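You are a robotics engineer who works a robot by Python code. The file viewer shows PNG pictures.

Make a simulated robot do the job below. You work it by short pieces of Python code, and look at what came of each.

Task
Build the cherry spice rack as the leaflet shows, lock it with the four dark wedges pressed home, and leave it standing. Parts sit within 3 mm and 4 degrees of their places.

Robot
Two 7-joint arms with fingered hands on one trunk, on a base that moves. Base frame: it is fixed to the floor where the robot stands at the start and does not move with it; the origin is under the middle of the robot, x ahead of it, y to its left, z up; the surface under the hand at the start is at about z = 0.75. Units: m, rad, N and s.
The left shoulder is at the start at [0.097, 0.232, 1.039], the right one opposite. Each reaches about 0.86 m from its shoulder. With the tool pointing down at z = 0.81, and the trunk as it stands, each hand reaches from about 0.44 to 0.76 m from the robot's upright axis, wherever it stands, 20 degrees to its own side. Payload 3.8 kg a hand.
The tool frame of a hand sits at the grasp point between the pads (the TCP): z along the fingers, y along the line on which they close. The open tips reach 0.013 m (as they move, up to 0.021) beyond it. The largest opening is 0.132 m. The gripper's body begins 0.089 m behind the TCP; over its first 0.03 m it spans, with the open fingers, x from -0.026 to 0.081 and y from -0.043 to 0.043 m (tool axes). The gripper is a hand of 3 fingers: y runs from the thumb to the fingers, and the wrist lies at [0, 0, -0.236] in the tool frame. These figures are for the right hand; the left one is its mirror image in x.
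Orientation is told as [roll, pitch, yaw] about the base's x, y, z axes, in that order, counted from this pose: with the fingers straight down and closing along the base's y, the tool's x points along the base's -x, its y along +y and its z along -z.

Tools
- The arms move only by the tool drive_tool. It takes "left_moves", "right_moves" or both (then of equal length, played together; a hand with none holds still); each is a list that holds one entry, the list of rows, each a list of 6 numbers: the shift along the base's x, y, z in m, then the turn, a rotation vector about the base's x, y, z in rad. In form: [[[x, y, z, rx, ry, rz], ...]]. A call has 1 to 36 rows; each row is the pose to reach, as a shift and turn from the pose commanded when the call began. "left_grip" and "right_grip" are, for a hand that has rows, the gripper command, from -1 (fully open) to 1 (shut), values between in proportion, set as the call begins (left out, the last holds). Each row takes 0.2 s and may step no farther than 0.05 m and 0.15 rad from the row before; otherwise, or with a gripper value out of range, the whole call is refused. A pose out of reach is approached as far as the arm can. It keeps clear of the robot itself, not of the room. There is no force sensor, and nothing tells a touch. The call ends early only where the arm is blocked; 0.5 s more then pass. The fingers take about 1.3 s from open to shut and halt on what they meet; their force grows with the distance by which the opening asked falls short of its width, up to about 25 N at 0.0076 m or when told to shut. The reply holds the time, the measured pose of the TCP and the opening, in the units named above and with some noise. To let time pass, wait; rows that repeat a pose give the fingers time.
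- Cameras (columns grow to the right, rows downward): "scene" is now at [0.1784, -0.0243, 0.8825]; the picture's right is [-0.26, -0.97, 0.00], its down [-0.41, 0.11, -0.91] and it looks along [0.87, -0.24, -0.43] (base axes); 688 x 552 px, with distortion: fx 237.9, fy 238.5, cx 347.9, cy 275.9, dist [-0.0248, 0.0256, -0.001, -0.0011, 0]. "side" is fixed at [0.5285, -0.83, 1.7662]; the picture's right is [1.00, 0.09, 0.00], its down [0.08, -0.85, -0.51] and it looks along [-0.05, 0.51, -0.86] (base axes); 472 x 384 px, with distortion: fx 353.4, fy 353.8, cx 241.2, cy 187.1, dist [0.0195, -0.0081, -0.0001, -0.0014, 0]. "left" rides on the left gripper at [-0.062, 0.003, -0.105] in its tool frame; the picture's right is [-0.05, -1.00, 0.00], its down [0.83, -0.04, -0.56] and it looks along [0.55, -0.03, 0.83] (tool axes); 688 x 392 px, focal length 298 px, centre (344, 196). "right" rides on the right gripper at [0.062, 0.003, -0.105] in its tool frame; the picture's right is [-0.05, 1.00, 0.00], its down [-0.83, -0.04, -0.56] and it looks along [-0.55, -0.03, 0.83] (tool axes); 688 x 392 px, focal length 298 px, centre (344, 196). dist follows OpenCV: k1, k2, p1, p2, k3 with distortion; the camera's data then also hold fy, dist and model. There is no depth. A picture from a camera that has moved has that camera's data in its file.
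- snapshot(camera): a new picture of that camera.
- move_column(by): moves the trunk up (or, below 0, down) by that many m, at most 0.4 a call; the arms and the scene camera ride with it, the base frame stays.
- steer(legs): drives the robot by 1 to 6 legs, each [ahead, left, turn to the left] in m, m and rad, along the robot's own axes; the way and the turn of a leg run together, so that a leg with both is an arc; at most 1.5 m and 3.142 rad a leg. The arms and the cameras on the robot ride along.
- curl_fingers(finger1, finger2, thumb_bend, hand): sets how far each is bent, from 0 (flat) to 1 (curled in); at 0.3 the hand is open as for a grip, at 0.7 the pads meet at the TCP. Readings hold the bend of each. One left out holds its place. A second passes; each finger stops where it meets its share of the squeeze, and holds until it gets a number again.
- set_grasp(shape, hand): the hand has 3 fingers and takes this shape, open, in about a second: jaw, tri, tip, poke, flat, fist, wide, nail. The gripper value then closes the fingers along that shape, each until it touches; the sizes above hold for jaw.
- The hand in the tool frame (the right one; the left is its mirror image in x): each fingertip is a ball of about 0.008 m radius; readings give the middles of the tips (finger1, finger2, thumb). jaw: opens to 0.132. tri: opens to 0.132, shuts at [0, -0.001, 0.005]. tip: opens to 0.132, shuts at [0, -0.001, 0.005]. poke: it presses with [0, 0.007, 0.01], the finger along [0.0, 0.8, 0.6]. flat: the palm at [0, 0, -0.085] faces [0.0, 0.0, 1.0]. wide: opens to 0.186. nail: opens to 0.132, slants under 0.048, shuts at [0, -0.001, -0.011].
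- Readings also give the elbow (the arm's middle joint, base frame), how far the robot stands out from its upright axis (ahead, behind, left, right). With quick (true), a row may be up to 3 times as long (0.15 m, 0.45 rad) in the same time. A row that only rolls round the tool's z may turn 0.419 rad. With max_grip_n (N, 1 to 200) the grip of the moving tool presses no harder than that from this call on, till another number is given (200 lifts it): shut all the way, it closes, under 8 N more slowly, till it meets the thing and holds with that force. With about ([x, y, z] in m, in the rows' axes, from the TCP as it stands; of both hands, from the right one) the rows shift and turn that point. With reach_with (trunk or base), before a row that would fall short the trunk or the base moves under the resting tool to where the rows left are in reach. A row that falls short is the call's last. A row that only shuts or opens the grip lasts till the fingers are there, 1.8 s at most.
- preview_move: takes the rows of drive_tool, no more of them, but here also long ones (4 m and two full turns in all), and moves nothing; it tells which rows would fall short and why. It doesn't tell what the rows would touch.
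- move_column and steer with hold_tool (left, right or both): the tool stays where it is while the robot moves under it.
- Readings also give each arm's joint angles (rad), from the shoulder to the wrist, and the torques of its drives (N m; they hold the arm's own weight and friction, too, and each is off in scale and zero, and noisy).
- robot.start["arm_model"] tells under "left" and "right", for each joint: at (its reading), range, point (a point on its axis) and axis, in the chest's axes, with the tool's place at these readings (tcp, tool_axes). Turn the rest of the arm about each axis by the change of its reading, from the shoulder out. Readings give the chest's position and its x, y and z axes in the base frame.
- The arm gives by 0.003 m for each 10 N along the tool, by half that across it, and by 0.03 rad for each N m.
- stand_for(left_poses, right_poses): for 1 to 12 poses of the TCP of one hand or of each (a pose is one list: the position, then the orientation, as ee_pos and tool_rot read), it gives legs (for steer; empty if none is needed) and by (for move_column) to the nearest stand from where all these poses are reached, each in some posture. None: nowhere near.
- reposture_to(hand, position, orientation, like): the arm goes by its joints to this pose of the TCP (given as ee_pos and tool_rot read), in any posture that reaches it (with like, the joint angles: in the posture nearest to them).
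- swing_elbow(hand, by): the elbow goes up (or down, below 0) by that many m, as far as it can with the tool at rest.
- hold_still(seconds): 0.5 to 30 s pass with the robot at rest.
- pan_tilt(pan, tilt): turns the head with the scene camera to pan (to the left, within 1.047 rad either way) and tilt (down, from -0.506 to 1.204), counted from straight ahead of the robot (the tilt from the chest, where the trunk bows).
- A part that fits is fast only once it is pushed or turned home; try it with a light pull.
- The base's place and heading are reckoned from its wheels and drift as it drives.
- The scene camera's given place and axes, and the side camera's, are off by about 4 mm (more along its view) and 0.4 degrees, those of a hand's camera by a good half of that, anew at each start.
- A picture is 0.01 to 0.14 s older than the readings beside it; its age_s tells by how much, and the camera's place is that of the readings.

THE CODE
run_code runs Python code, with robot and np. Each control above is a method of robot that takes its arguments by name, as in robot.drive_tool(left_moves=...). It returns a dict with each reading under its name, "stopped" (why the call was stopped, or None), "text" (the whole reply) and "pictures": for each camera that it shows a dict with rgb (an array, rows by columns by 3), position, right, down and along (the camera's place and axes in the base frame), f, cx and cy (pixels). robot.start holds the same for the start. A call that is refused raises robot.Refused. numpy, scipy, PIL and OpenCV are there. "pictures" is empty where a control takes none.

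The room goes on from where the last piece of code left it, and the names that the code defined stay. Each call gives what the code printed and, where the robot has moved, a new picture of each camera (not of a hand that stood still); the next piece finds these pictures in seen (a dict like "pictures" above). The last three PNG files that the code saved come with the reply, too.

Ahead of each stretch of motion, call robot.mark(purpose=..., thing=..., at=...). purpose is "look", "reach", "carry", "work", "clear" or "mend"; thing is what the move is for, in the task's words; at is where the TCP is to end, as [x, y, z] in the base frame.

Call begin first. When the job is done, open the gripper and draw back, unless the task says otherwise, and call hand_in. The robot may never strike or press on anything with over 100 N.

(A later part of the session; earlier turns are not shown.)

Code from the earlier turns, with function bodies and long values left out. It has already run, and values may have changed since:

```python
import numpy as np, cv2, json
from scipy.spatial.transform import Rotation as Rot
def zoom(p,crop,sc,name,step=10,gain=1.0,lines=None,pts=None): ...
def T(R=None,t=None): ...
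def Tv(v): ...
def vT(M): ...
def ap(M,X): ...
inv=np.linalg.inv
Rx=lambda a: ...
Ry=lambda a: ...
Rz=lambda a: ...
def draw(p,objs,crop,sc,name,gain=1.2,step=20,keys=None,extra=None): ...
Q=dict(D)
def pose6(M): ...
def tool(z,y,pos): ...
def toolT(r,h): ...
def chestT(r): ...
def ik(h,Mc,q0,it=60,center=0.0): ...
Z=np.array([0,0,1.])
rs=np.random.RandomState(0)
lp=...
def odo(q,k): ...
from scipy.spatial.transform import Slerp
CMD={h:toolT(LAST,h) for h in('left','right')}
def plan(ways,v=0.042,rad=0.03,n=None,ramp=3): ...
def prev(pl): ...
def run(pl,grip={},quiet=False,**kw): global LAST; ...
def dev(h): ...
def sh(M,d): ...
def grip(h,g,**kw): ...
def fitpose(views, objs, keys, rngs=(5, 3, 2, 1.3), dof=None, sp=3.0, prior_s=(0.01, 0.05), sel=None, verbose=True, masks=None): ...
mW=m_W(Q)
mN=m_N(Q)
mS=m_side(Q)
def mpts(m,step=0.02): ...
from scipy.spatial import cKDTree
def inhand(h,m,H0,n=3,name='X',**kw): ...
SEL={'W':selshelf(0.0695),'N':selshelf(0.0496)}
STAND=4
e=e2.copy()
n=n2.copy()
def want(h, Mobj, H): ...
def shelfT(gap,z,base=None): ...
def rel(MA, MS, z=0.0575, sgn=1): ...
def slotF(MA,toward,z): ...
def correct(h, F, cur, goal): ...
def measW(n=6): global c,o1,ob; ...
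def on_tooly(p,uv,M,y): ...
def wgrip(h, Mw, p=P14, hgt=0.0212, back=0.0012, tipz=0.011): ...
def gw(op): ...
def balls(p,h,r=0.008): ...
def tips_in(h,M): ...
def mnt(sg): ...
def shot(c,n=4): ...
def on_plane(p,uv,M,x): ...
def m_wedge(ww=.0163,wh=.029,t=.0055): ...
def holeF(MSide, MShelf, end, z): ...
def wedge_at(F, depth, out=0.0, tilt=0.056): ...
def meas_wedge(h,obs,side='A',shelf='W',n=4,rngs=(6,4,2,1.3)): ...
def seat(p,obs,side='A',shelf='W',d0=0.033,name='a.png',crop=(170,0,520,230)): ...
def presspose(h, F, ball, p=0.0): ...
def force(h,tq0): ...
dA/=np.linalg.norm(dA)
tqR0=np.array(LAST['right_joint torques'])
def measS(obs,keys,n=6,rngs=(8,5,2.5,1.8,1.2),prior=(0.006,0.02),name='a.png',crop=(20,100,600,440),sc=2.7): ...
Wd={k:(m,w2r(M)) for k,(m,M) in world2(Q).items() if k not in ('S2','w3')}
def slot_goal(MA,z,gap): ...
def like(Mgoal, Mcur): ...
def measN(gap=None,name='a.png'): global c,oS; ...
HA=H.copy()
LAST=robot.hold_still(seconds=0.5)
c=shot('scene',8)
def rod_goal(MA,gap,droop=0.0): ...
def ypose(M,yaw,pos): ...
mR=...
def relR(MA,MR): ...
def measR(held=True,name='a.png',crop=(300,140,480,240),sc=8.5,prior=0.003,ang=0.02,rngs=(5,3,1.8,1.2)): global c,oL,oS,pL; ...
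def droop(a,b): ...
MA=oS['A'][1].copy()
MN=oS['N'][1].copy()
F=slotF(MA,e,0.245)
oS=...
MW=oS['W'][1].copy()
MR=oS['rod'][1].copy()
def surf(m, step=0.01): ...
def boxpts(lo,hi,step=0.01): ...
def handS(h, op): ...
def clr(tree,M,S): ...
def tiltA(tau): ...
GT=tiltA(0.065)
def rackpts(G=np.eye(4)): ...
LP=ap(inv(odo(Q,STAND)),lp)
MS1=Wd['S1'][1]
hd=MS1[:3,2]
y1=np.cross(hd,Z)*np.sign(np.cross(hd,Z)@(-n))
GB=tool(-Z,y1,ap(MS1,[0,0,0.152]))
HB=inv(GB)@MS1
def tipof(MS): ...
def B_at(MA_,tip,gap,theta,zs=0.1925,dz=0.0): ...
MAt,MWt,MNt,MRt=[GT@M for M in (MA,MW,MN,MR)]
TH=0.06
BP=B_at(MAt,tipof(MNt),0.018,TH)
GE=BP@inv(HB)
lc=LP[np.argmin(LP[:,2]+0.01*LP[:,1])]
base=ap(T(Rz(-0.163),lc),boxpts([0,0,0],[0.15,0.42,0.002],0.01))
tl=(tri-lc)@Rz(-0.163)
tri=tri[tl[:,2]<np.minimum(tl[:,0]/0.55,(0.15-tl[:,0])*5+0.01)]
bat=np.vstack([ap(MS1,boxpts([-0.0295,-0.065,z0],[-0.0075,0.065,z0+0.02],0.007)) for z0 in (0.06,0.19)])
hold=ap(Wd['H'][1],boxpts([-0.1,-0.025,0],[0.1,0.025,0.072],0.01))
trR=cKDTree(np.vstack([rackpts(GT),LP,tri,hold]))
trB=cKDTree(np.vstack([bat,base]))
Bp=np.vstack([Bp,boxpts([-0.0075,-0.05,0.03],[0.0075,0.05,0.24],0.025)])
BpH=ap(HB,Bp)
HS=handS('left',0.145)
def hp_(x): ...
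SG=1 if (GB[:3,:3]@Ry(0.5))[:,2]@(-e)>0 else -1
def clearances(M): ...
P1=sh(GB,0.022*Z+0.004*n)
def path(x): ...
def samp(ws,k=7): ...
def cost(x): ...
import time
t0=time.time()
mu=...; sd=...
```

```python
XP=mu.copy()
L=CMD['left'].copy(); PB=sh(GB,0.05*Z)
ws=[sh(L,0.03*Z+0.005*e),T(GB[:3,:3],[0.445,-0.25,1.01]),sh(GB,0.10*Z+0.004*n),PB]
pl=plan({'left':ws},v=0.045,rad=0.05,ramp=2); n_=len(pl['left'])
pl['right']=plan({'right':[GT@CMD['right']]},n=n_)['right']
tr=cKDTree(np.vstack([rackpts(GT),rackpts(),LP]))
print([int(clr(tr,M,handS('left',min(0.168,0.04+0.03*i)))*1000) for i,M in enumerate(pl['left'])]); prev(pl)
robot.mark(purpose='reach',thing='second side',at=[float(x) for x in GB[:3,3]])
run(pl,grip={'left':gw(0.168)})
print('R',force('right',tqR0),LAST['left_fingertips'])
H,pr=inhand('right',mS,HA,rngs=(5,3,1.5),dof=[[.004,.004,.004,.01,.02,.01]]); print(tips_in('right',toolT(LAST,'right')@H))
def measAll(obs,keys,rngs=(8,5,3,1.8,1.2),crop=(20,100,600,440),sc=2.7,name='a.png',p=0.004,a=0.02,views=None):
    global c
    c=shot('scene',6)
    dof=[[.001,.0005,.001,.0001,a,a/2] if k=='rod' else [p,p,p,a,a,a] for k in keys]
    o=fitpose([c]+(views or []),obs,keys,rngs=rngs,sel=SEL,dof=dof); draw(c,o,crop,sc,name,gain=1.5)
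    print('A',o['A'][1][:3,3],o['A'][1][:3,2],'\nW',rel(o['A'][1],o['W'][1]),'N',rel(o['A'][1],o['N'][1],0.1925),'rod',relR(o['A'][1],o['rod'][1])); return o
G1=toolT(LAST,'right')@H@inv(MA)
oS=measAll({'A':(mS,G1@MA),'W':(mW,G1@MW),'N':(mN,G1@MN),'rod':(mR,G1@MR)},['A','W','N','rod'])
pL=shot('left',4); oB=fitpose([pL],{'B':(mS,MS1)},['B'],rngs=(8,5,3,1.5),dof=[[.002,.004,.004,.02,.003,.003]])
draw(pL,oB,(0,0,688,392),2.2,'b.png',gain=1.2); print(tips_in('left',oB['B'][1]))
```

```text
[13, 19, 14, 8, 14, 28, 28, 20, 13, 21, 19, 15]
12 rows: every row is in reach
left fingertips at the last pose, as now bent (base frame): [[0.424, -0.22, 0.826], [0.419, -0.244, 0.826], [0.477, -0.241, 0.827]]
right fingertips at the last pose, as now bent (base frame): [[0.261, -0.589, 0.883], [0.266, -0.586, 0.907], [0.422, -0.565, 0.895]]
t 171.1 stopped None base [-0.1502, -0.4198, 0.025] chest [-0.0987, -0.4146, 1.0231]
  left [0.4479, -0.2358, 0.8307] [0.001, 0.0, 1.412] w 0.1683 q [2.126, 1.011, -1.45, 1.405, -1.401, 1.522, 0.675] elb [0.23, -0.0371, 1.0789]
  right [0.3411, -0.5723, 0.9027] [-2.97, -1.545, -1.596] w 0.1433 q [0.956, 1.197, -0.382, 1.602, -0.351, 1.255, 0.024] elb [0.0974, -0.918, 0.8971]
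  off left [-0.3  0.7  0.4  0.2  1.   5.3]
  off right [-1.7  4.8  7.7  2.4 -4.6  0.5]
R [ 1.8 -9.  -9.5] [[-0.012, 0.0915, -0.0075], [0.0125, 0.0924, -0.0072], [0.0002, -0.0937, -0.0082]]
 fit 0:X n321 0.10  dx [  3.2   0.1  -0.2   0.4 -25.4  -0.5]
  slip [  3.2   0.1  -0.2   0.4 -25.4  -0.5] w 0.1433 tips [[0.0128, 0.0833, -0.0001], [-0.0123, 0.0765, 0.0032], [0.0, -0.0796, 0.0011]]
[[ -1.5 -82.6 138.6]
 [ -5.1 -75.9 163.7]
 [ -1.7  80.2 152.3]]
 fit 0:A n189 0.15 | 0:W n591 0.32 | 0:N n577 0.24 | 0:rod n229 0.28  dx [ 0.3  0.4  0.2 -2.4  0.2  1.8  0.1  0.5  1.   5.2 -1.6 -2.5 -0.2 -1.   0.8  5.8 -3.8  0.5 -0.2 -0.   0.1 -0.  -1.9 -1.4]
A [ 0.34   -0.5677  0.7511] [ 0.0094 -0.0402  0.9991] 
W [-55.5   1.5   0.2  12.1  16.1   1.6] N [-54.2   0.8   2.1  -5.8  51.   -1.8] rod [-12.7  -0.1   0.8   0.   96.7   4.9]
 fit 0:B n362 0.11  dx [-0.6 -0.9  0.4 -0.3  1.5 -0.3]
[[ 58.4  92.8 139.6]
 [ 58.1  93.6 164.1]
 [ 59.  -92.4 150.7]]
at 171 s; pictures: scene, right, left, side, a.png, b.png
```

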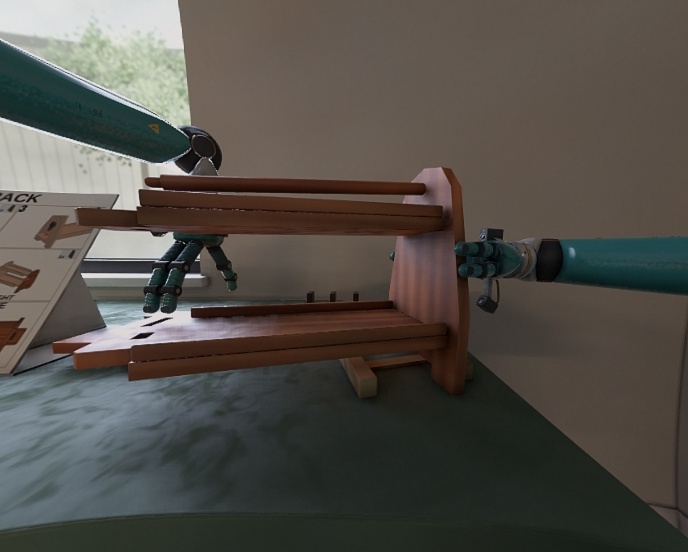

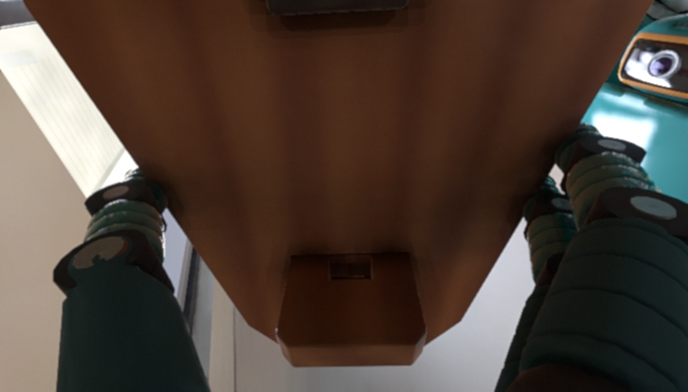

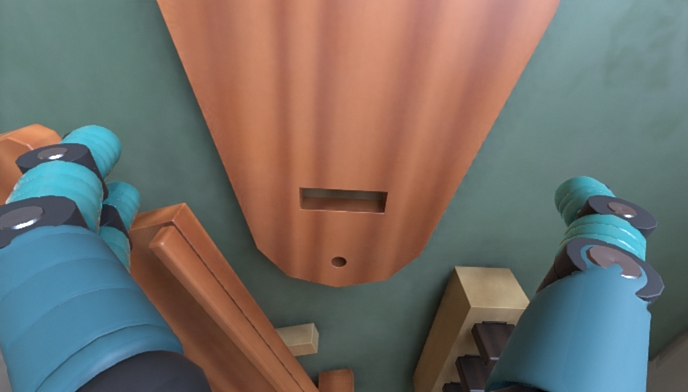

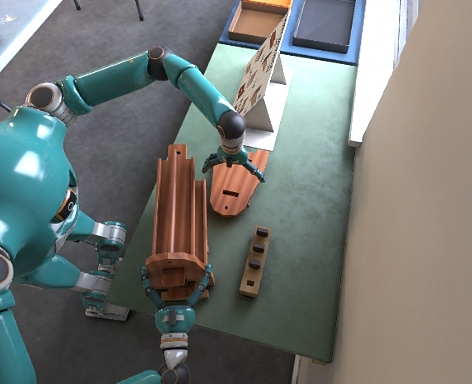

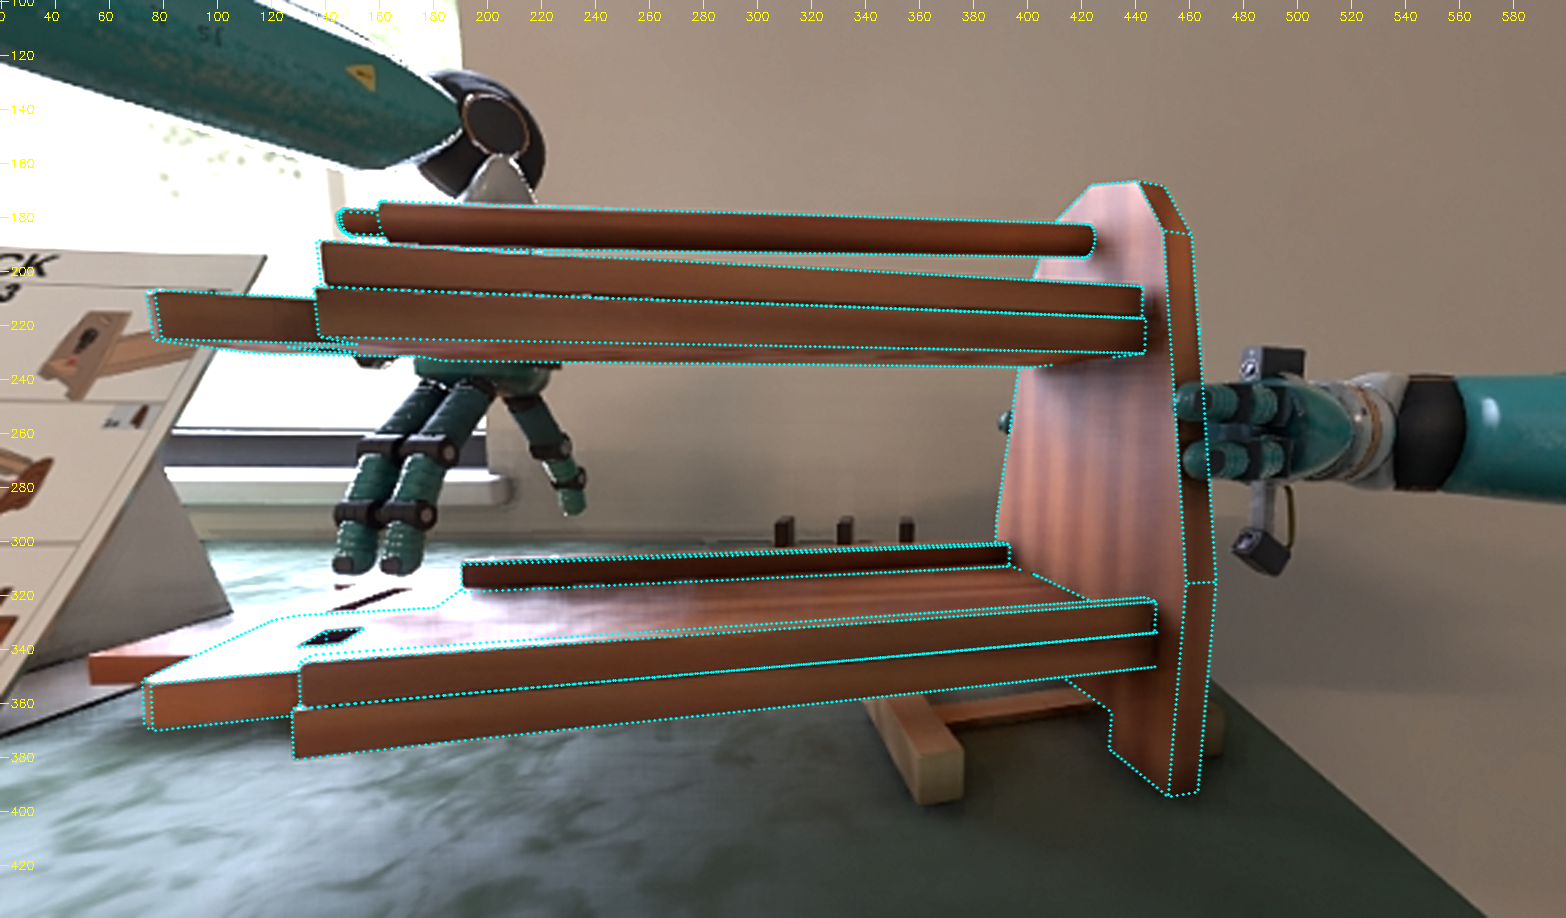

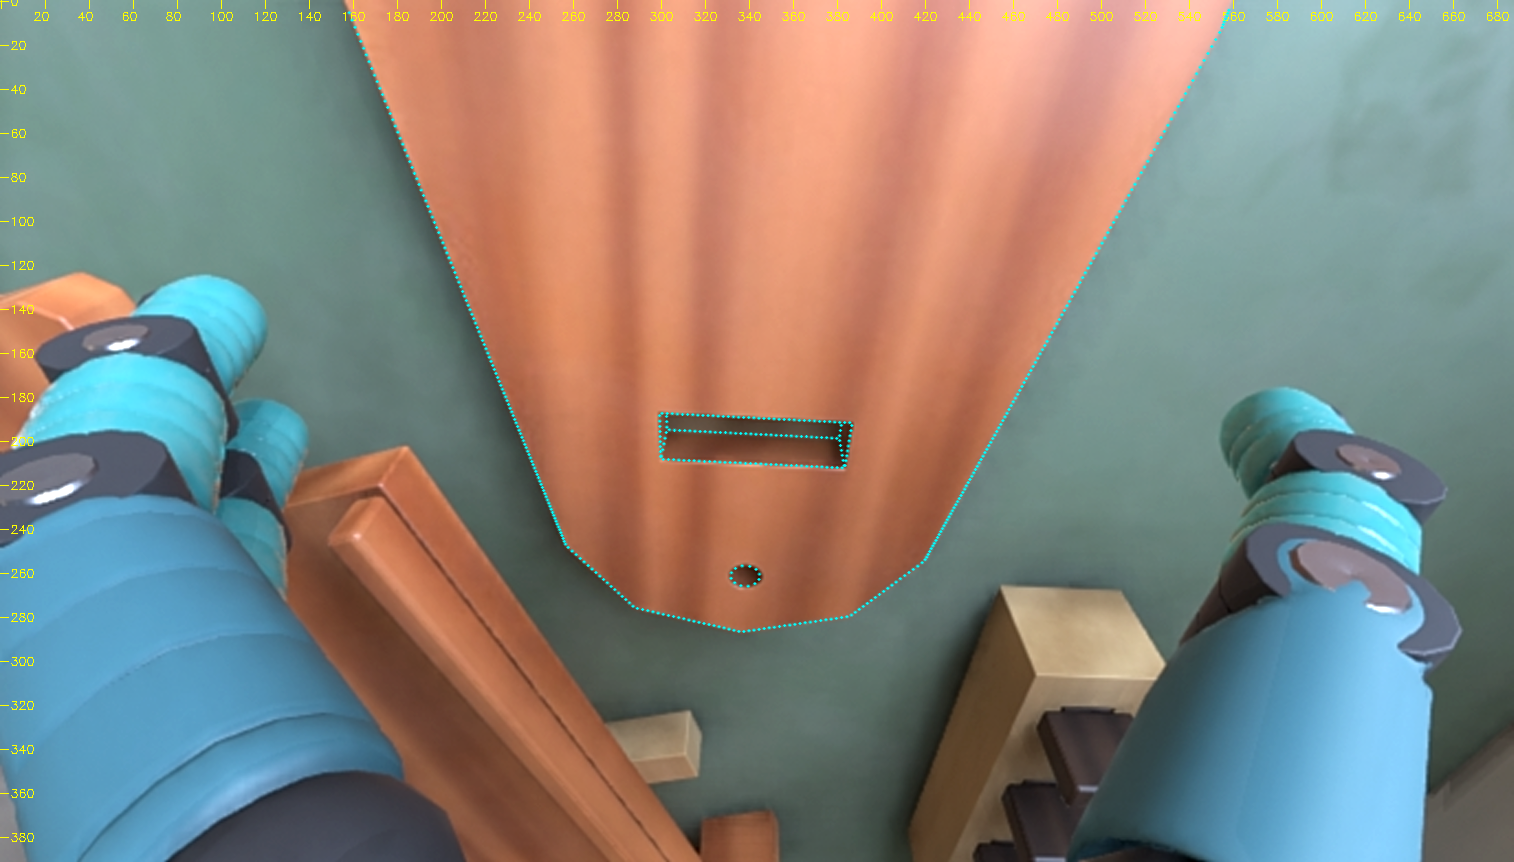

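```python
MA,MW,MN,MR=[oS[k][1].copy() for k in ('A','W','N','rod')]; HA=H.copy(); MS1=oB['B'][1].copy()
GB=sh(CMD['left'],MS1[:3,:3]@np.array([-0.0512,-0.0004,0.0]))
run(plan({'left':[GB]},n=4,ramp=2),grip={'left':gw(0.161)},quiet=True); print(tips_in('left',MS1),dev('left'))
grip('left',1)
LAST=robot.hold_still(seconds=0.7); print(LAST['left_grip_width'],dev('left'))
HB=inv(toolT(LAST,'left'))@MS1
HB,pL=inhand('left',mS,HB,name='B',rngs=(6,4,2,1.3),dof=[[.002,.003,.003,.02,.01,.01]])
print(tips_in('left',toolT(LAST,'left')@HB)); print(HB.round(4))
```

```text
[[  5.3  88.2 139.7]
 [  4.9  89.1 163.8]
 [  6.  -88.1 150.7]] [-0.4  0.3  1.7  0.2  1.   5.3]
t 173.8 stopped None base [-0.1502, -0.4198, 0.025] chest [-0.0988, -0.4147, 1.0231]
  left [0.4499, -0.2364, 0.7807] [-0.001, 0.0, 1.412] w 0.1454 q [2.047, 0.986, -1.47, 1.41, -1.454, 1.44, 0.684] elb [0.2336, -0.0354, 1.0533]
  off left [ 1.3  0.2  1.6 -0.2 -1.   5.3]
  tips [[-0.0122, 0.0809, 0.0005], [0.0119, 0.077, 0.0028], [0.0006, -0.0793, 0.0012]] [0.23, 0.27, 0.25]
0.1434 [ 1.3  0.3  1.7  1.7 -2.3  4.3]
 fit 0:B n402 0.13  dx [-0.2 -1.5 -1.  -1.1 -0.9 -0.3]
  slip [-0.2 -1.5 -1.  -1.1 -0.9 -0.3] w 0.1434 tips [[-0.0122, 0.0809, 0.0005], [0.0119, 0.077, 0.0028], [0.0006, -0.0793, 0.0012]]
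[[  0.6  81.5 140.4]
 [ -1.7  77.4 164.5]
 [  0.3 -78.8 152.3]]
[[-0.0026 -0.0057  1.     -0.1522]
 [-0.0026  1.      0.0057 -0.0014]
 [-1.     -0.0026 -0.0026  0.0017]
 [ 0.      0.      0.      1.    ]]
at 175 s; pictures: scene, left, side
```

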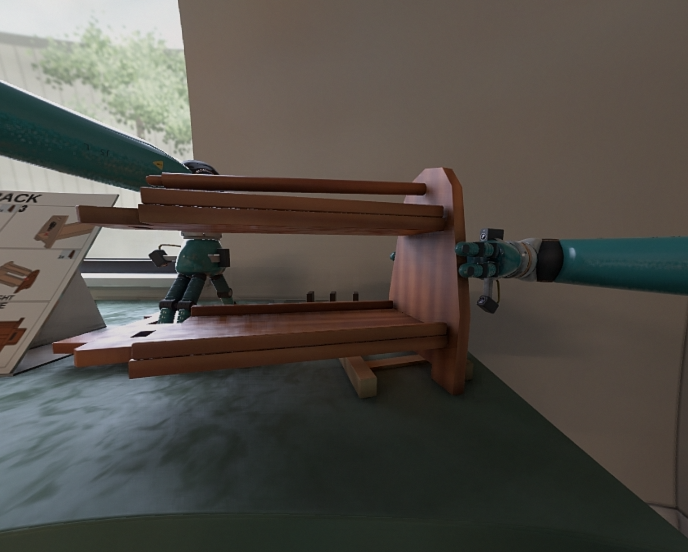

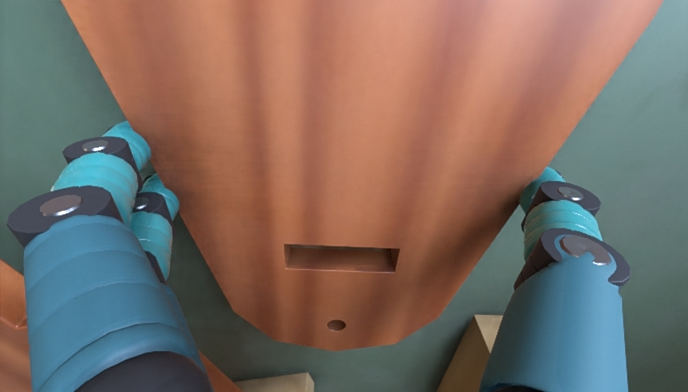

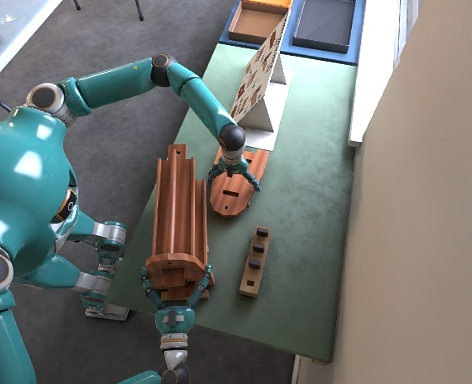

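```python
GT2=tiltA(0.072)
C=CMD['left'].copy()
MAt,MWt,MNt,MRt=[tiltA(0.065)@M for M in (MA,MW,MN,MR)]
GE=B_at(MAt,tipof(MNt),0.018,TH)@inv(HB)
robot.mark(purpose='carry',thing='second side',at=[float(x) for x in GE[:3,3]])
run({'left':[sh(C,k*Z+k*0.15*n) for k in (0.004,0.012,0.022,0.032)],'right':plan({'right':[GT2@CMD['right']]},n=4,ramp=1)['right']})
H1,pL=inhand('left',mS,HB,name='B',rngs=(12,8,4,2,1.3),dof=[[.01,.003,.003,.02,.08,.02]])
print(tips_in('left',toolT(LAST,'left')@H1))
H,pr=inhand('right',mS,HA,rngs=(5,3,1.5),dof=[[.004,.004,.004,.01,.02,.01]]); print(tips_in('right',toolT(LAST,'right')@H))
G1=toolT(LAST,'right')@H@inv(MA)
oS=measAll({'A':(mS,G1@MA),'W':(mW,G1@MW),'N':(mN,G1@MN),'rod':(mR,G1@MR)},['A','W','N','rod'])
```

```text
t 175.8 stopped None base [-0.1502, -0.4198, 0.025] chest [-0.0985, -0.4147, 1.0231]
  left [0.4536, -0.2366, 0.812] [0.0, 0.003, 1.414] w 0.1428 q [2.091, 0.993, -1.447, 1.386, -1.422, 1.497, 0.665] elb [0.2323, -0.0411, 1.0674]
  right [0.3419, -0.578, 0.9011] [-3.06, -1.521, -1.503] w 0.1433 q [0.946, 1.187, -0.375, 1.581, -0.335, 1.279, 0.01] elb [0.0944, -0.9155, 0.8907]
  off left [ 0.3 -0.6  0.9 -3.   0.5  7.3]
  off right [-1.6  3.5  6.2 -4.1 -5.5  3.5]
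 fit 0:B n425 0.13  dx [-13.4  -0.3   0.9  -0.2  84.8  -0.6]
  slip [-13.4  -0.3   0.9  -0.2  84.8  -0.6] w 0.1428 tips [[-0.0122, 0.0809, 0.0005], [0.0119, 0.077, 0.0028], [0.0006, -0.0793, 0.0012]]
[[  2.2  81.7 140.2]
 [ -2.2  77.7 164. ]
 [  0.9 -78.5 152. ]]
 fit 0:X n316 0.11  dx [-1.2 -0.1  0.2 -0.6  8.2 -0. ]
  slip [-1.2 -0.1  0.2 -0.6  8.2 -0. ] w 0.1433 tips [[0.0128, 0.0833, -0.0001], [-0.0123, 0.0765, 0.0032], [-0.0004, -0.081, 0.0017]]
[[ -1.4 -82.6 138.4]
 [ -5.3 -75.9 163.5]
 [ -2.3  81.6 152.6]]
 fit 0:A n188 0.16 | 0:W n579 0.46 | 0:N n569 0.22 | 0:rod n215 0.25  dx [-0.3  0.7  1.4 -0.5  0.5 -0.2  0.1 -0.5  1.5  0.6 -3.3  1.4 -1.   0.5  1.5  0.7 -1.6  4.2  0.1  0.   1.4 -0.  -1.8  1.6]
A [ 0.3401 -0.568   0.7512] [ 0.0135 -0.0726  0.9973] 
W [-55.8   1.3  -0.4  12.3  13.3   3.2] N [-55.4   1.2   2.   -5.5  49.9   2.6] rod [-12.8   0.5   0.4   0.   95.4   6.7]
at 176 s; pictures: scene, right, left, side, a.png
```

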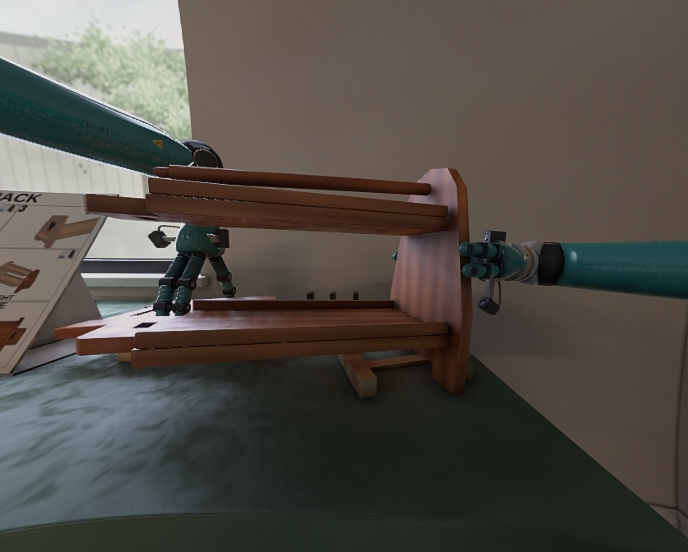

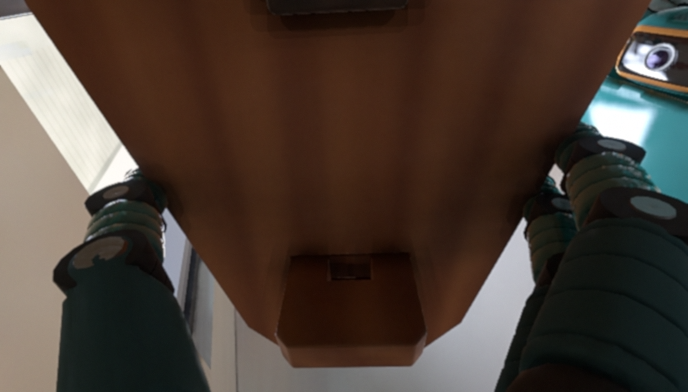

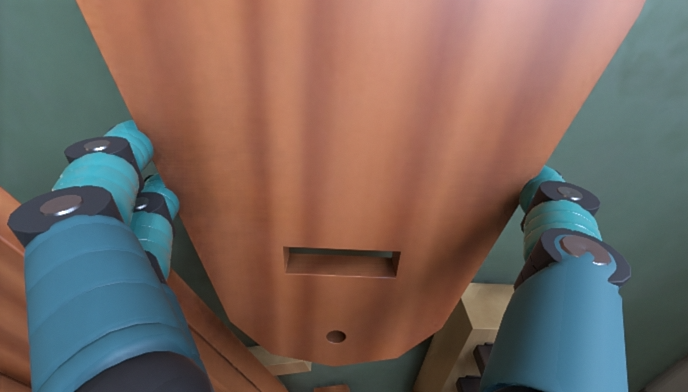

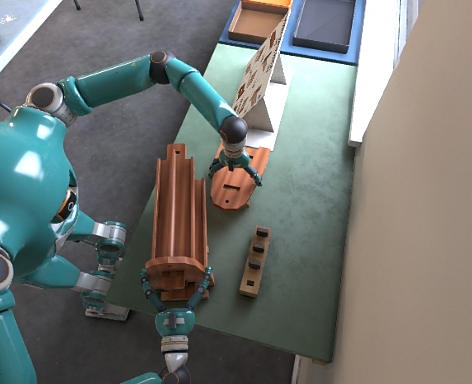

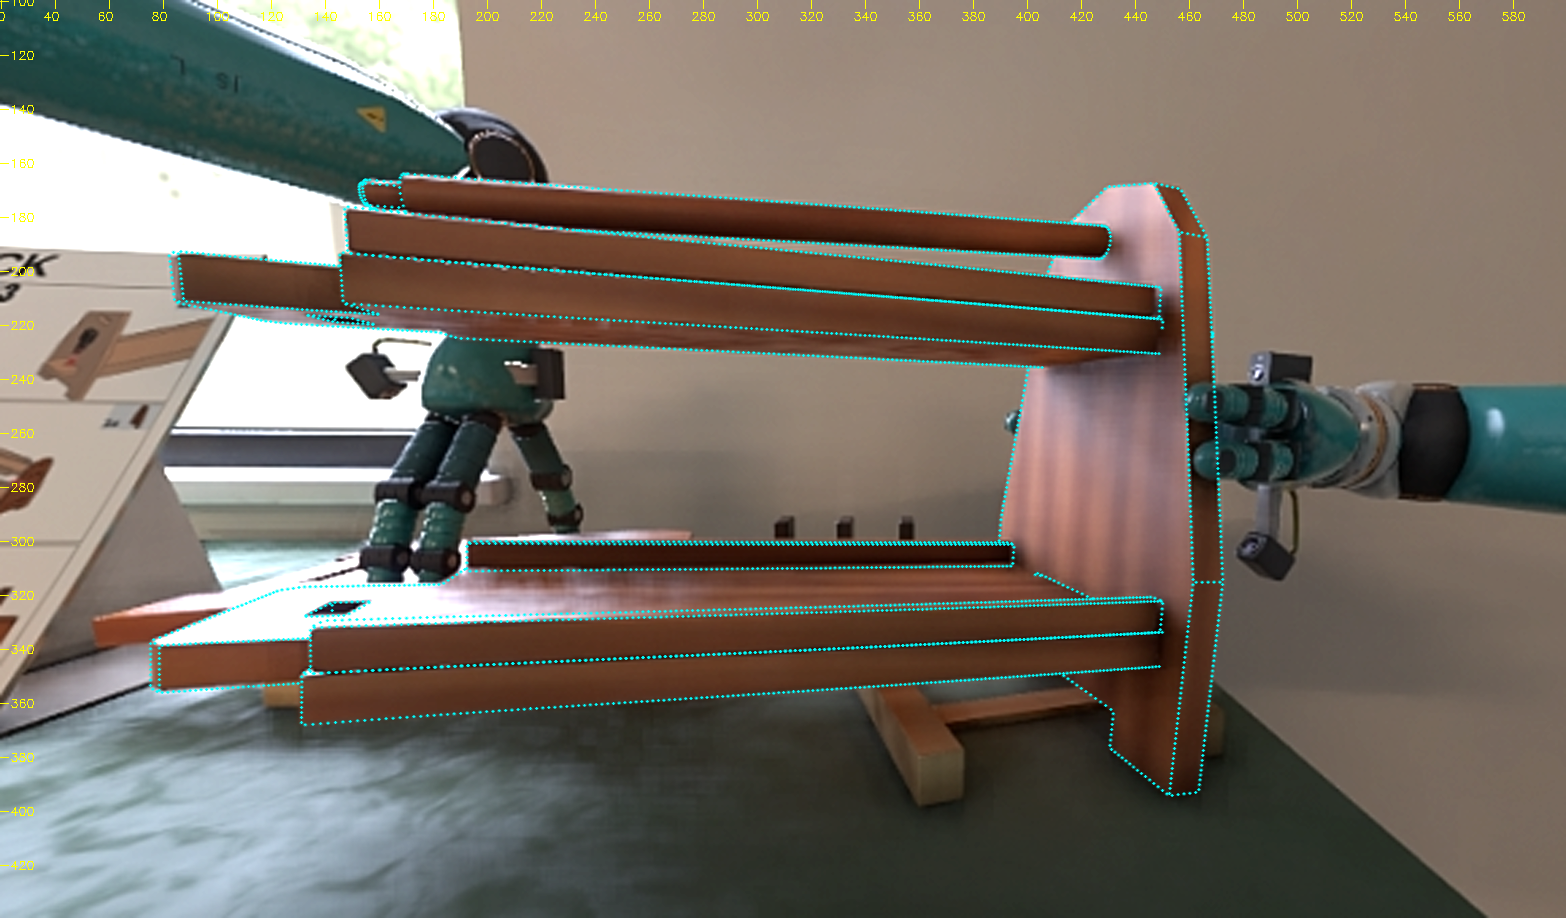

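```python
MA,MW,MN,MR=[oS[k][1].copy() for k in ('A','W','N','rod')]; HA=H.copy()
HB0=HB.copy(); HB1=H1.copy()
def mixH(t): return HB0@Tv(vT(inv(HB0)@HB1)*t)
trR=cKDTree(np.vstack([rackpts(),LP,hold])); trB=cKDTree(bat)
def clear2(M):
    P=np.vstack([ap(M@mixH(t),Bp) for t in (0,1.3)])
    return int(1000*trR.query(P)[0].min()),int(1000*clr(trR,M,HS)),int(1000*min(trB.query(P)[0].min(),P[:,2].min()-Q['zt']))
GE=B_at(MA,tipof(MN),0.035,TH,dz=0.002)@inv(mixH(0.3))
ws=[hp_(XP[:5]+[0,0,0.008,0,0]),hp_(XP[5:]+[0,0,0.008,0,0]),sh(GE,0.006*e+0.012*Z+0.008*n),GE]
pl=plan({'left':ws},v=0.026,rad=0.04); prev(pl)
print([clear2(M) for M in pl['left']])
# forearm
q=np.array(LAST['left_joint angles']); Cc=chestT(LAST); out=[]
for M in pl['left']:
    q,ep,er,P=ik('left',inv(Cc)@M,q); P=ap(Cc,P); seg=np.array([P[3]*(1-t)+P[5]*t for t in np.linspace(0,1,10)]); out.append(int(1000*(trR.query(seg)[0].min()-0.05)))
print(out,q.round(2),P[3])
ps=shot('side',3); zoom(ps,(150,0,330,200),5,'a.png',pts=LP[::2])
```

```text
21 rows: every row is in reach
left fingertips at the last pose, as now bent (base frame): [[0.196, -0.188, 0.909], [0.201, -0.194, 0.932], [0.354, -0.165, 0.919]]
[(18, 18, 20), (19, 20, 25), (22, 22, 32), (25, 27, 40), (26, 37, 47), (29, 48, 52), (31, 40, 56), (32, 33, 56), (33, 28, 54), (31, 29, 50), (32, 33, 50), (35, 31, 50), (32, 34, 47), (30, 43, 44), (34, 51, 38), (41, 54, 30), (44, 52, 19), (41, 54, 14), (39, 61, 24), (36, 65, 20), (33, 67, 15)]
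[84, 93, 106, 95, 85, 77, 73, 70, 69, 74, 83, 95, 107, 120, 133, 146, 160, 173, 182, 186, 186] [ 1.18  1.95 -1.07  2.01  0.28  0.99 -0.51] [-0.0111  0.1321  1.1018]
at 176 s; pictures: scene, side, a.png
```

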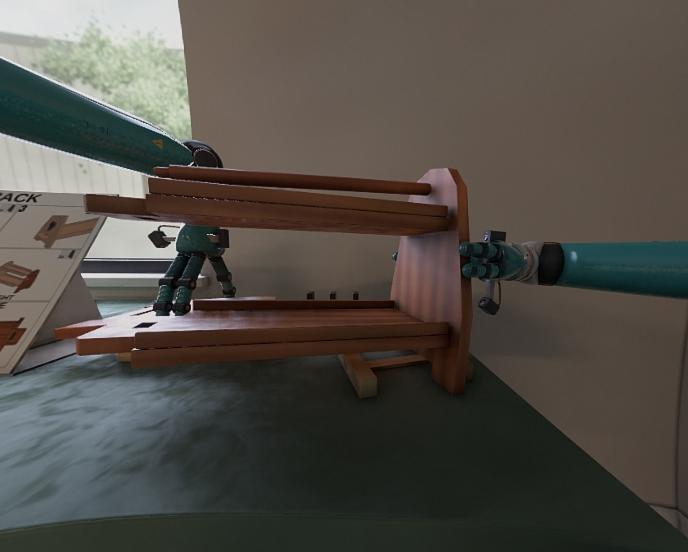

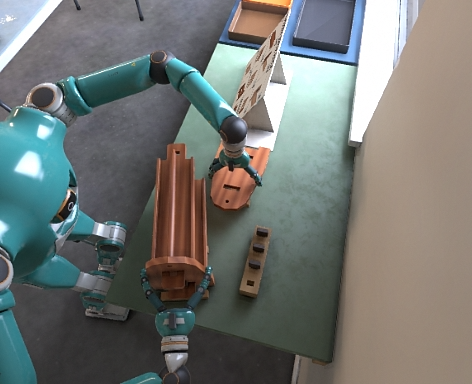

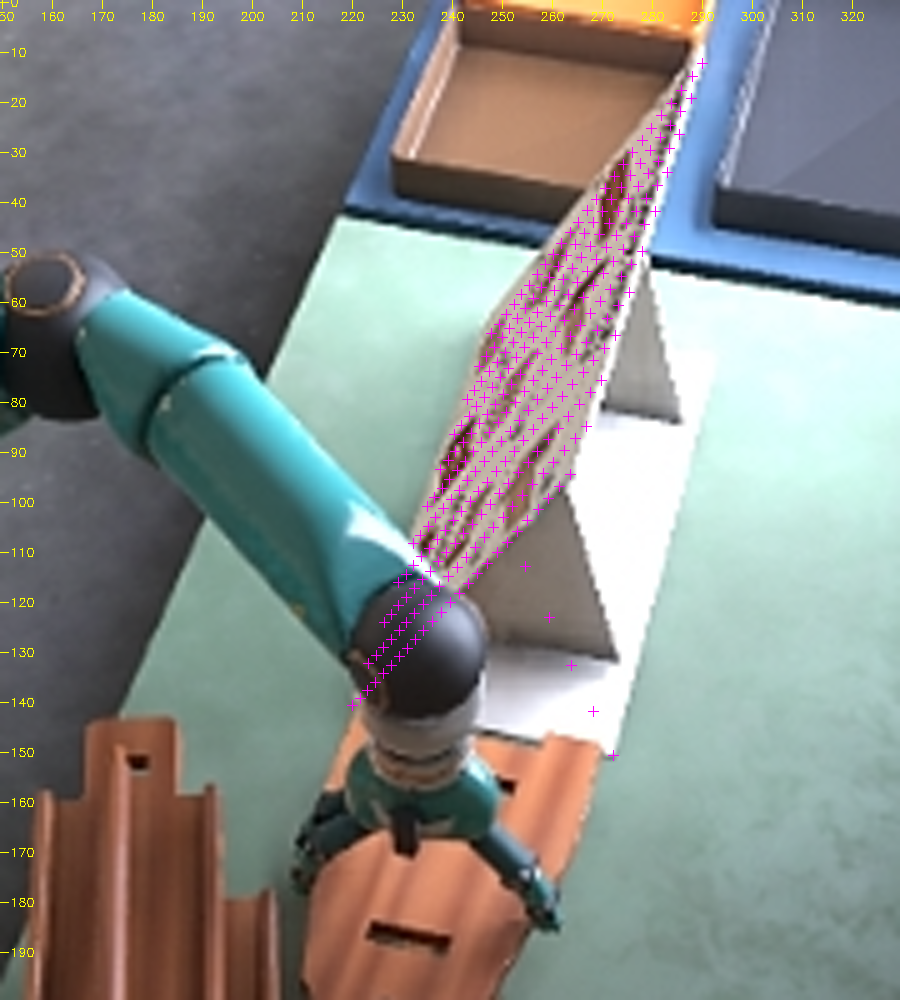

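```python
run(pl)
H1,pL=inhand('left',mS,mixH(0.5),name='B',rngs=(12,8,4,2,1.3),dof=[[.01,.003,.003,.02,.08,.02]])
print(tips_in('left',toolT(LAST,'left')@H1),vT(inv(HB0)@H1)*1000)
robot.mark(purpose='look',thing='slots of the second side',at=[float(x) for x in CMD['left'][:3,3]])
LAST=robot.pan_tilt(pan=0.25,tilt=0.1)
def tipB(MB,MS,z,L=0.205):
    # a tenon's tip in the frame of the second side's slot: gap, sideways, height (mm); roll, pitch, yaw (mrad)
    Ms=like(MS,MB); R=inv(MB@T(None,[-0.0075,0,z]))@Ms; tp=ap(R,[L,0,0]); rv=Rot.from_matrix(R[:3,:3]).as_rotvec()
    if L<0.2: rv=np.array([0,-R[2,0],R[1,0]])
    return np.round(np.r_[-tp[0],tp[1],tp[2],rv]*1000,1)
def measB(rngs=(6,4,2.5,1.8,1.2),crop=(60,90,680,470),sc=2.5,name='a.png',held=True):
    global oS,c,HB,pL
    if held: HB,pL=inhand('left',mS,HB,name='B',rngs=(6,4,2,1.3),dof=[[.004,.003,.003,.02,.03,.02]],verbose=False)
    c=shot('scene',8); ob={'A':(mS,MA),'W':(mW,MW),'N':(mN,MN),'rod':(mR,MR),'B':(mS,toolT(LAST,'left')@HB if held else MB)}
    o=fitpose([c],ob,[('A','W','N','rod'),'B'],rngs=rngs[:3],sel=SEL,dof=[[.003,.003,.003,.01,.02,.01],[.003,.003,.003,.01,.01,.01]],verbose=False)
    oS=fitpose([c],o,['A','W','N','rod','B'],rngs=rngs,sel=SEL,dof=[[.002,.002,.002,.01,.01,.01],[.002,.002,.004,.01,.03,.01],[.002,.002,.004,.01,.03,.01],[.001,.0005,.002,.0001,.02,.01],[.002,.002,.002,.01,.01,.01]])
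    draw(c,oS,crop,sc,name,gain=1.5); B=oS['B'][1]
    print('at B: N',tipB(B,oS['N'][1],0.1925),'W',tipB(B,oS['W'][1],0.0575),'rod',tipB(B,oS['rod'][1],0.245,0.164))
    print('at A: W',rel(oS['A'][1],oS['W'][1]),'N',rel(oS['A'][1],oS['N'][1],0.1925),'rod',relR(oS['A'][1],oS['rod'][1]))
    print('A',oS['A'][1][:3,3],oS['A'][1][:3,2],'B',B[:3,3],B[:3,2],'B by hand',tipB(ob['B'][1],oS['N'][1],0.1925))
def keep():
    global MA,MW,MN,MR,MB
    MA,MW,MN,MR,MB=[oS[k][1].copy() for k in ('A','W','N','rod','B')]
HB=H1.copy(); measB()
```

```text
t 180.3 stopped None base [-0.1502, -0.4198, 0.025] chest [-0.0996, -0.416, 1.0223]
  left [0.2745, -0.1771, 0.9202] [0.024, 1.408, 1.757] w 0.1343 q [1.171, 1.95, -1.052, 2.004, 0.283, 0.99, -0.504] elb [-0.0135, 0.1284, 1.0989]
  off left [-1.2 -0.4  1.1  1.3 -3.2  1.9]
 fit 0:B n435 0.10  dx [-1.5 -0.8 -0.5  0.6  8.7  7.6]
  slip [-1.5 -0.8 -0.5  0.6  8.7  7.6] w 0.1343 tips [[-0.0117, 0.0802, 0.0015], [0.0118, 0.0761, 0.0033], [-0.0009, -0.0804, 0.0013]]
[[  1.2  81.8 141. ]
 [ -1.8  77.6 164.4]
 [  0.2 -78.8 151. ]] [-8.214  -0.9696  0.0734  0.695  51.0901  7.2902]
  slip [ 0.5 -0.2 -0.1 -0.1 -3.7 -0.2] w 0.1345 tips [[-0.0117, 0.0802, 0.0015], [0.0118, 0.0761, 0.0033], [-0.0009, -0.0804, 0.0013]]
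 fit 0:A n226 0.15 | 0:W n607 0.35 | 0:N n591 0.23 | 0:rod n206 0.25 | 0:B n332 0.19  dx [ 0.1  0.  -0.1 -0.3  0.3  0.5  0.5  0.4  0.5 -0.7  1.4  1.   0.5  0.5 -0.  -2.8 -0.2  0.1  0.1 -0.  -0.5  0.   5.   0.6  0.1  0.1 -0.   0.4 -0.2  1.6]
at B: N [ 35.    2.5  -3.3  -8.1  92.  -12.5] W [ 40.2   3.    9.8  11.4  56.8 -11.5] rod [ 74.3   3.1 -15.3   0.  142.2  -8. ]
at A: W [-55.2   1.6   0.5  11.2  15.    3.7] N [-54.7   1.9   1.9  -8.6  50.    2.3] rod [-12.5   0.4   0.8   0.  100.6   6.8]
A [ 0.3402 -0.5686  0.7512] [ 0.0141 -0.0737  0.9972] B [ 0.275  -0.1613  0.7688] [ 0.0209 -0.1148  0.9932] B by hand [35.7  0.8 -3.2 -5.9 88.7 -5.1]
at 182 s; pictures: scene, left, side, a.png
```

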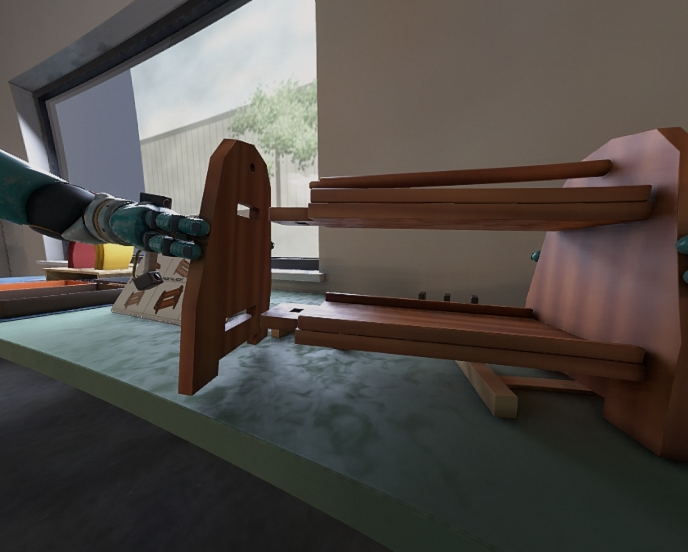

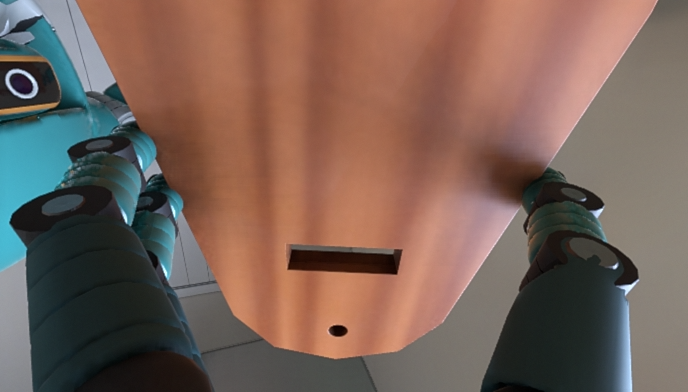

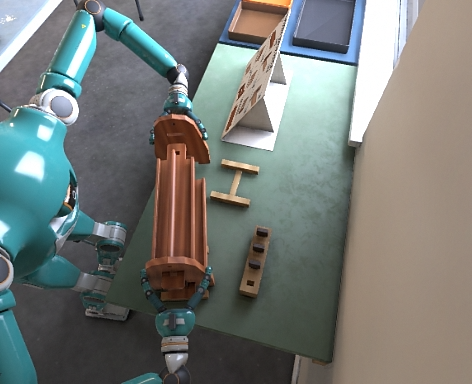

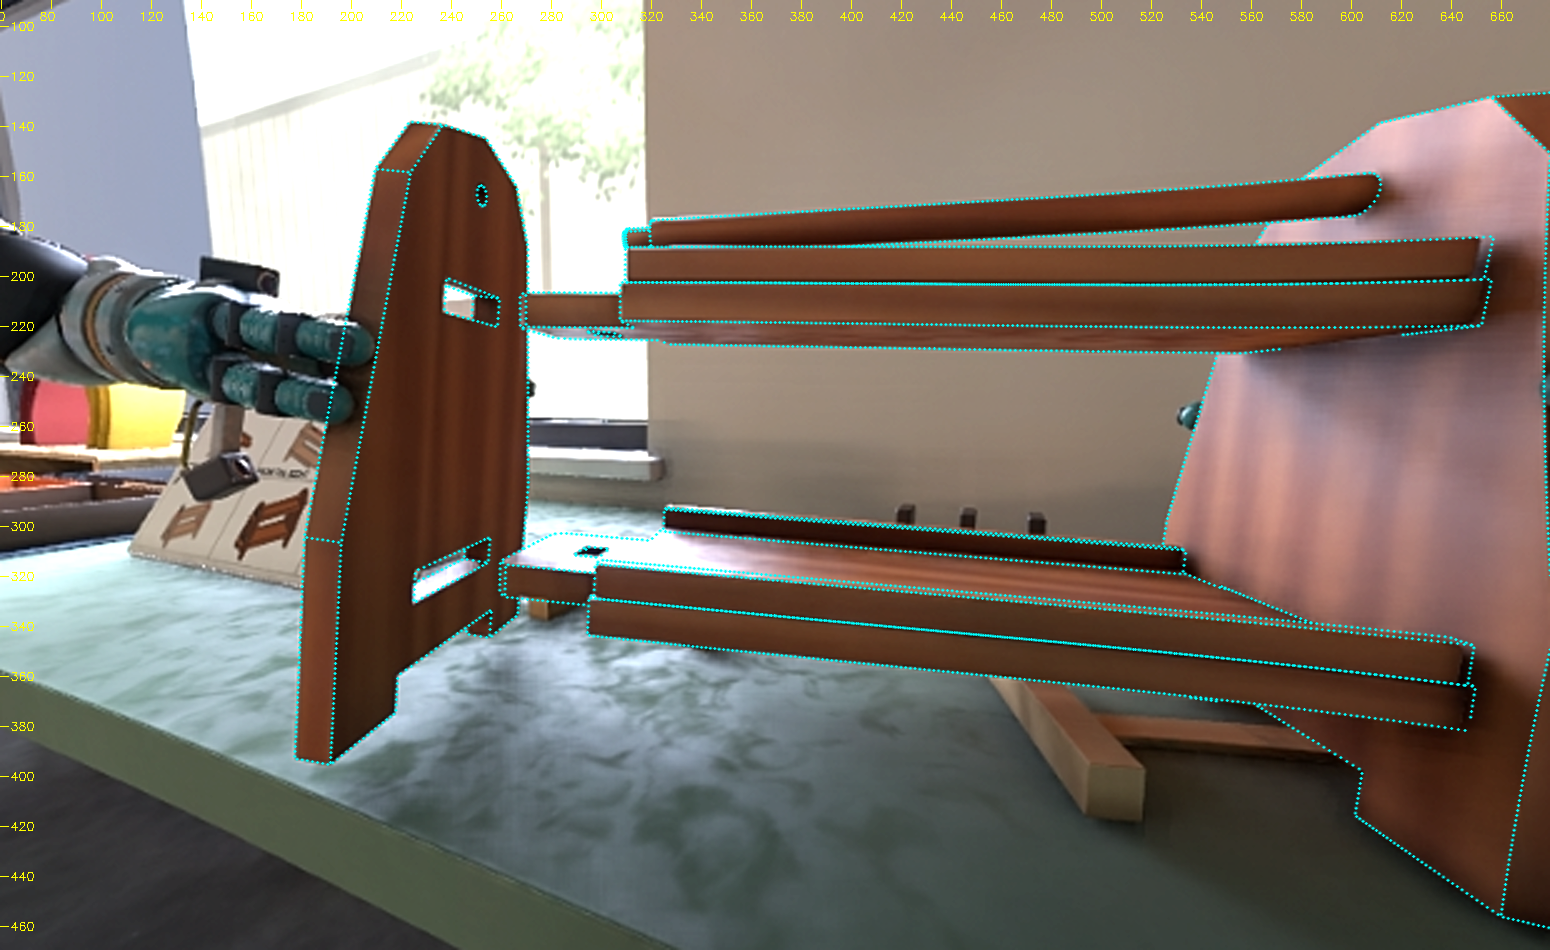

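```python
keep()
def Bgoal(tip,gap,theta,zs=0.1925,dz=0.0,dy=0.0,roll=0.0,yaw=0.0):
    FA=slotF(MA,e,0); R=FA[:3,:3]@Rz(yaw)@Ry(-theta)@Rx(roll); return T(R,tip+gap*R[:,0]+dz*R[:,2]+dy*R[:,1]-R@np.array([-0.0075,0,zs]))
def cmdB(Bg): return Bg@inv(MB)@CMD['left']
TH=0.058
Bg=Bgoal(tipof(MN),0.0045,TH,dz=-0.0005,dy=-0.0006,yaw=0.002); print(tipB(Bg,MN,0.1925),tipB(Bg,MW,0.0575),'foot',ap(Bg,[-0.0075,0,0])[2]-Q['zt'])
robot.mark(purpose='carry',thing='second side',at=[float(x) for x in cmdB(Bg)[:3,3]])
run(plan({'left':[cmdB(Bg)]},n=5,ramp=2))
measB(crop=(215,170,335,250),sc=12)
ps=shot('side',6); draw(ps,oS,(140,100,230,200),10,'b.png',gain=1.3)
```

```text
[  4.5   0.6   0.5  -8.5 108.    0.5] [11.6  1.  13.6 11.3 73.   1.4] foot 0.010368548602950889
t 182.9 stopped None base [-0.1502, -0.4198, 0.025] chest [-0.0996, -0.416, 1.0223]
  left [0.2796, -0.2048, 0.9127] [0.036, 1.39, 1.756] w 0.1345 q [1.189, 1.89, -1.019, 2.049, 0.23, 0.887, -0.452] elb [0.0017, 0.1319, 1.0892]
  off left [ 0.6  1.   0.6  3.  -1.9  1.9]
  slip [-0.3  0.  -0.1 -0.   2.1  0.7] w 0.1345 tips [[-0.0117, 0.0802, 0.0015], [0.0118, 0.0761, 0.0033], [-0.0009, -0.0804, 0.0013]]
 fit 0:A n224 0.15 | 0:W n593 0.33 | 0:N n572 0.21 | 0:rod n205 0.25 | 0:B n291 0.20  dx [ 0.1  0.   0.  -0.4  0.4 -0.7 -0.   0.   0.1  0.3 -0.3  0.2 -0.4  0.   0.  -0.5 -0.3 -1.1  0.  -0.  -0.1  0.   0.6  0.1  0.   0.1  0.   0.4 -0.2  1.1]
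at B: N [  5.1   0.9   0.1  -7.3 105.9  -1. ] W [11.6  1.8 13.3 13.3 70.8  1.2] rod [ 43.4   1.1 -11.6   0.  156.9   4.7]
at A: W [-55.1   1.6   0.5  11.2  15.1   4.6] N [-54.9   2.2   1.9  -9.4  50.1   1.8] rod [-12.3   0.5   0.8   0.  101.6   7.5]
A [ 0.3402 -0.5687  0.7512] [ 0.0144 -0.0736  0.9972] B [ 0.2784 -0.1881  0.7624] [ 0.0211 -0.1286  0.9915] B by hand [  6.3   0.9   1.5  -7.1 103.8   5. ]
at 183 s; pictures: scene, left, side, a.png, b.png
```

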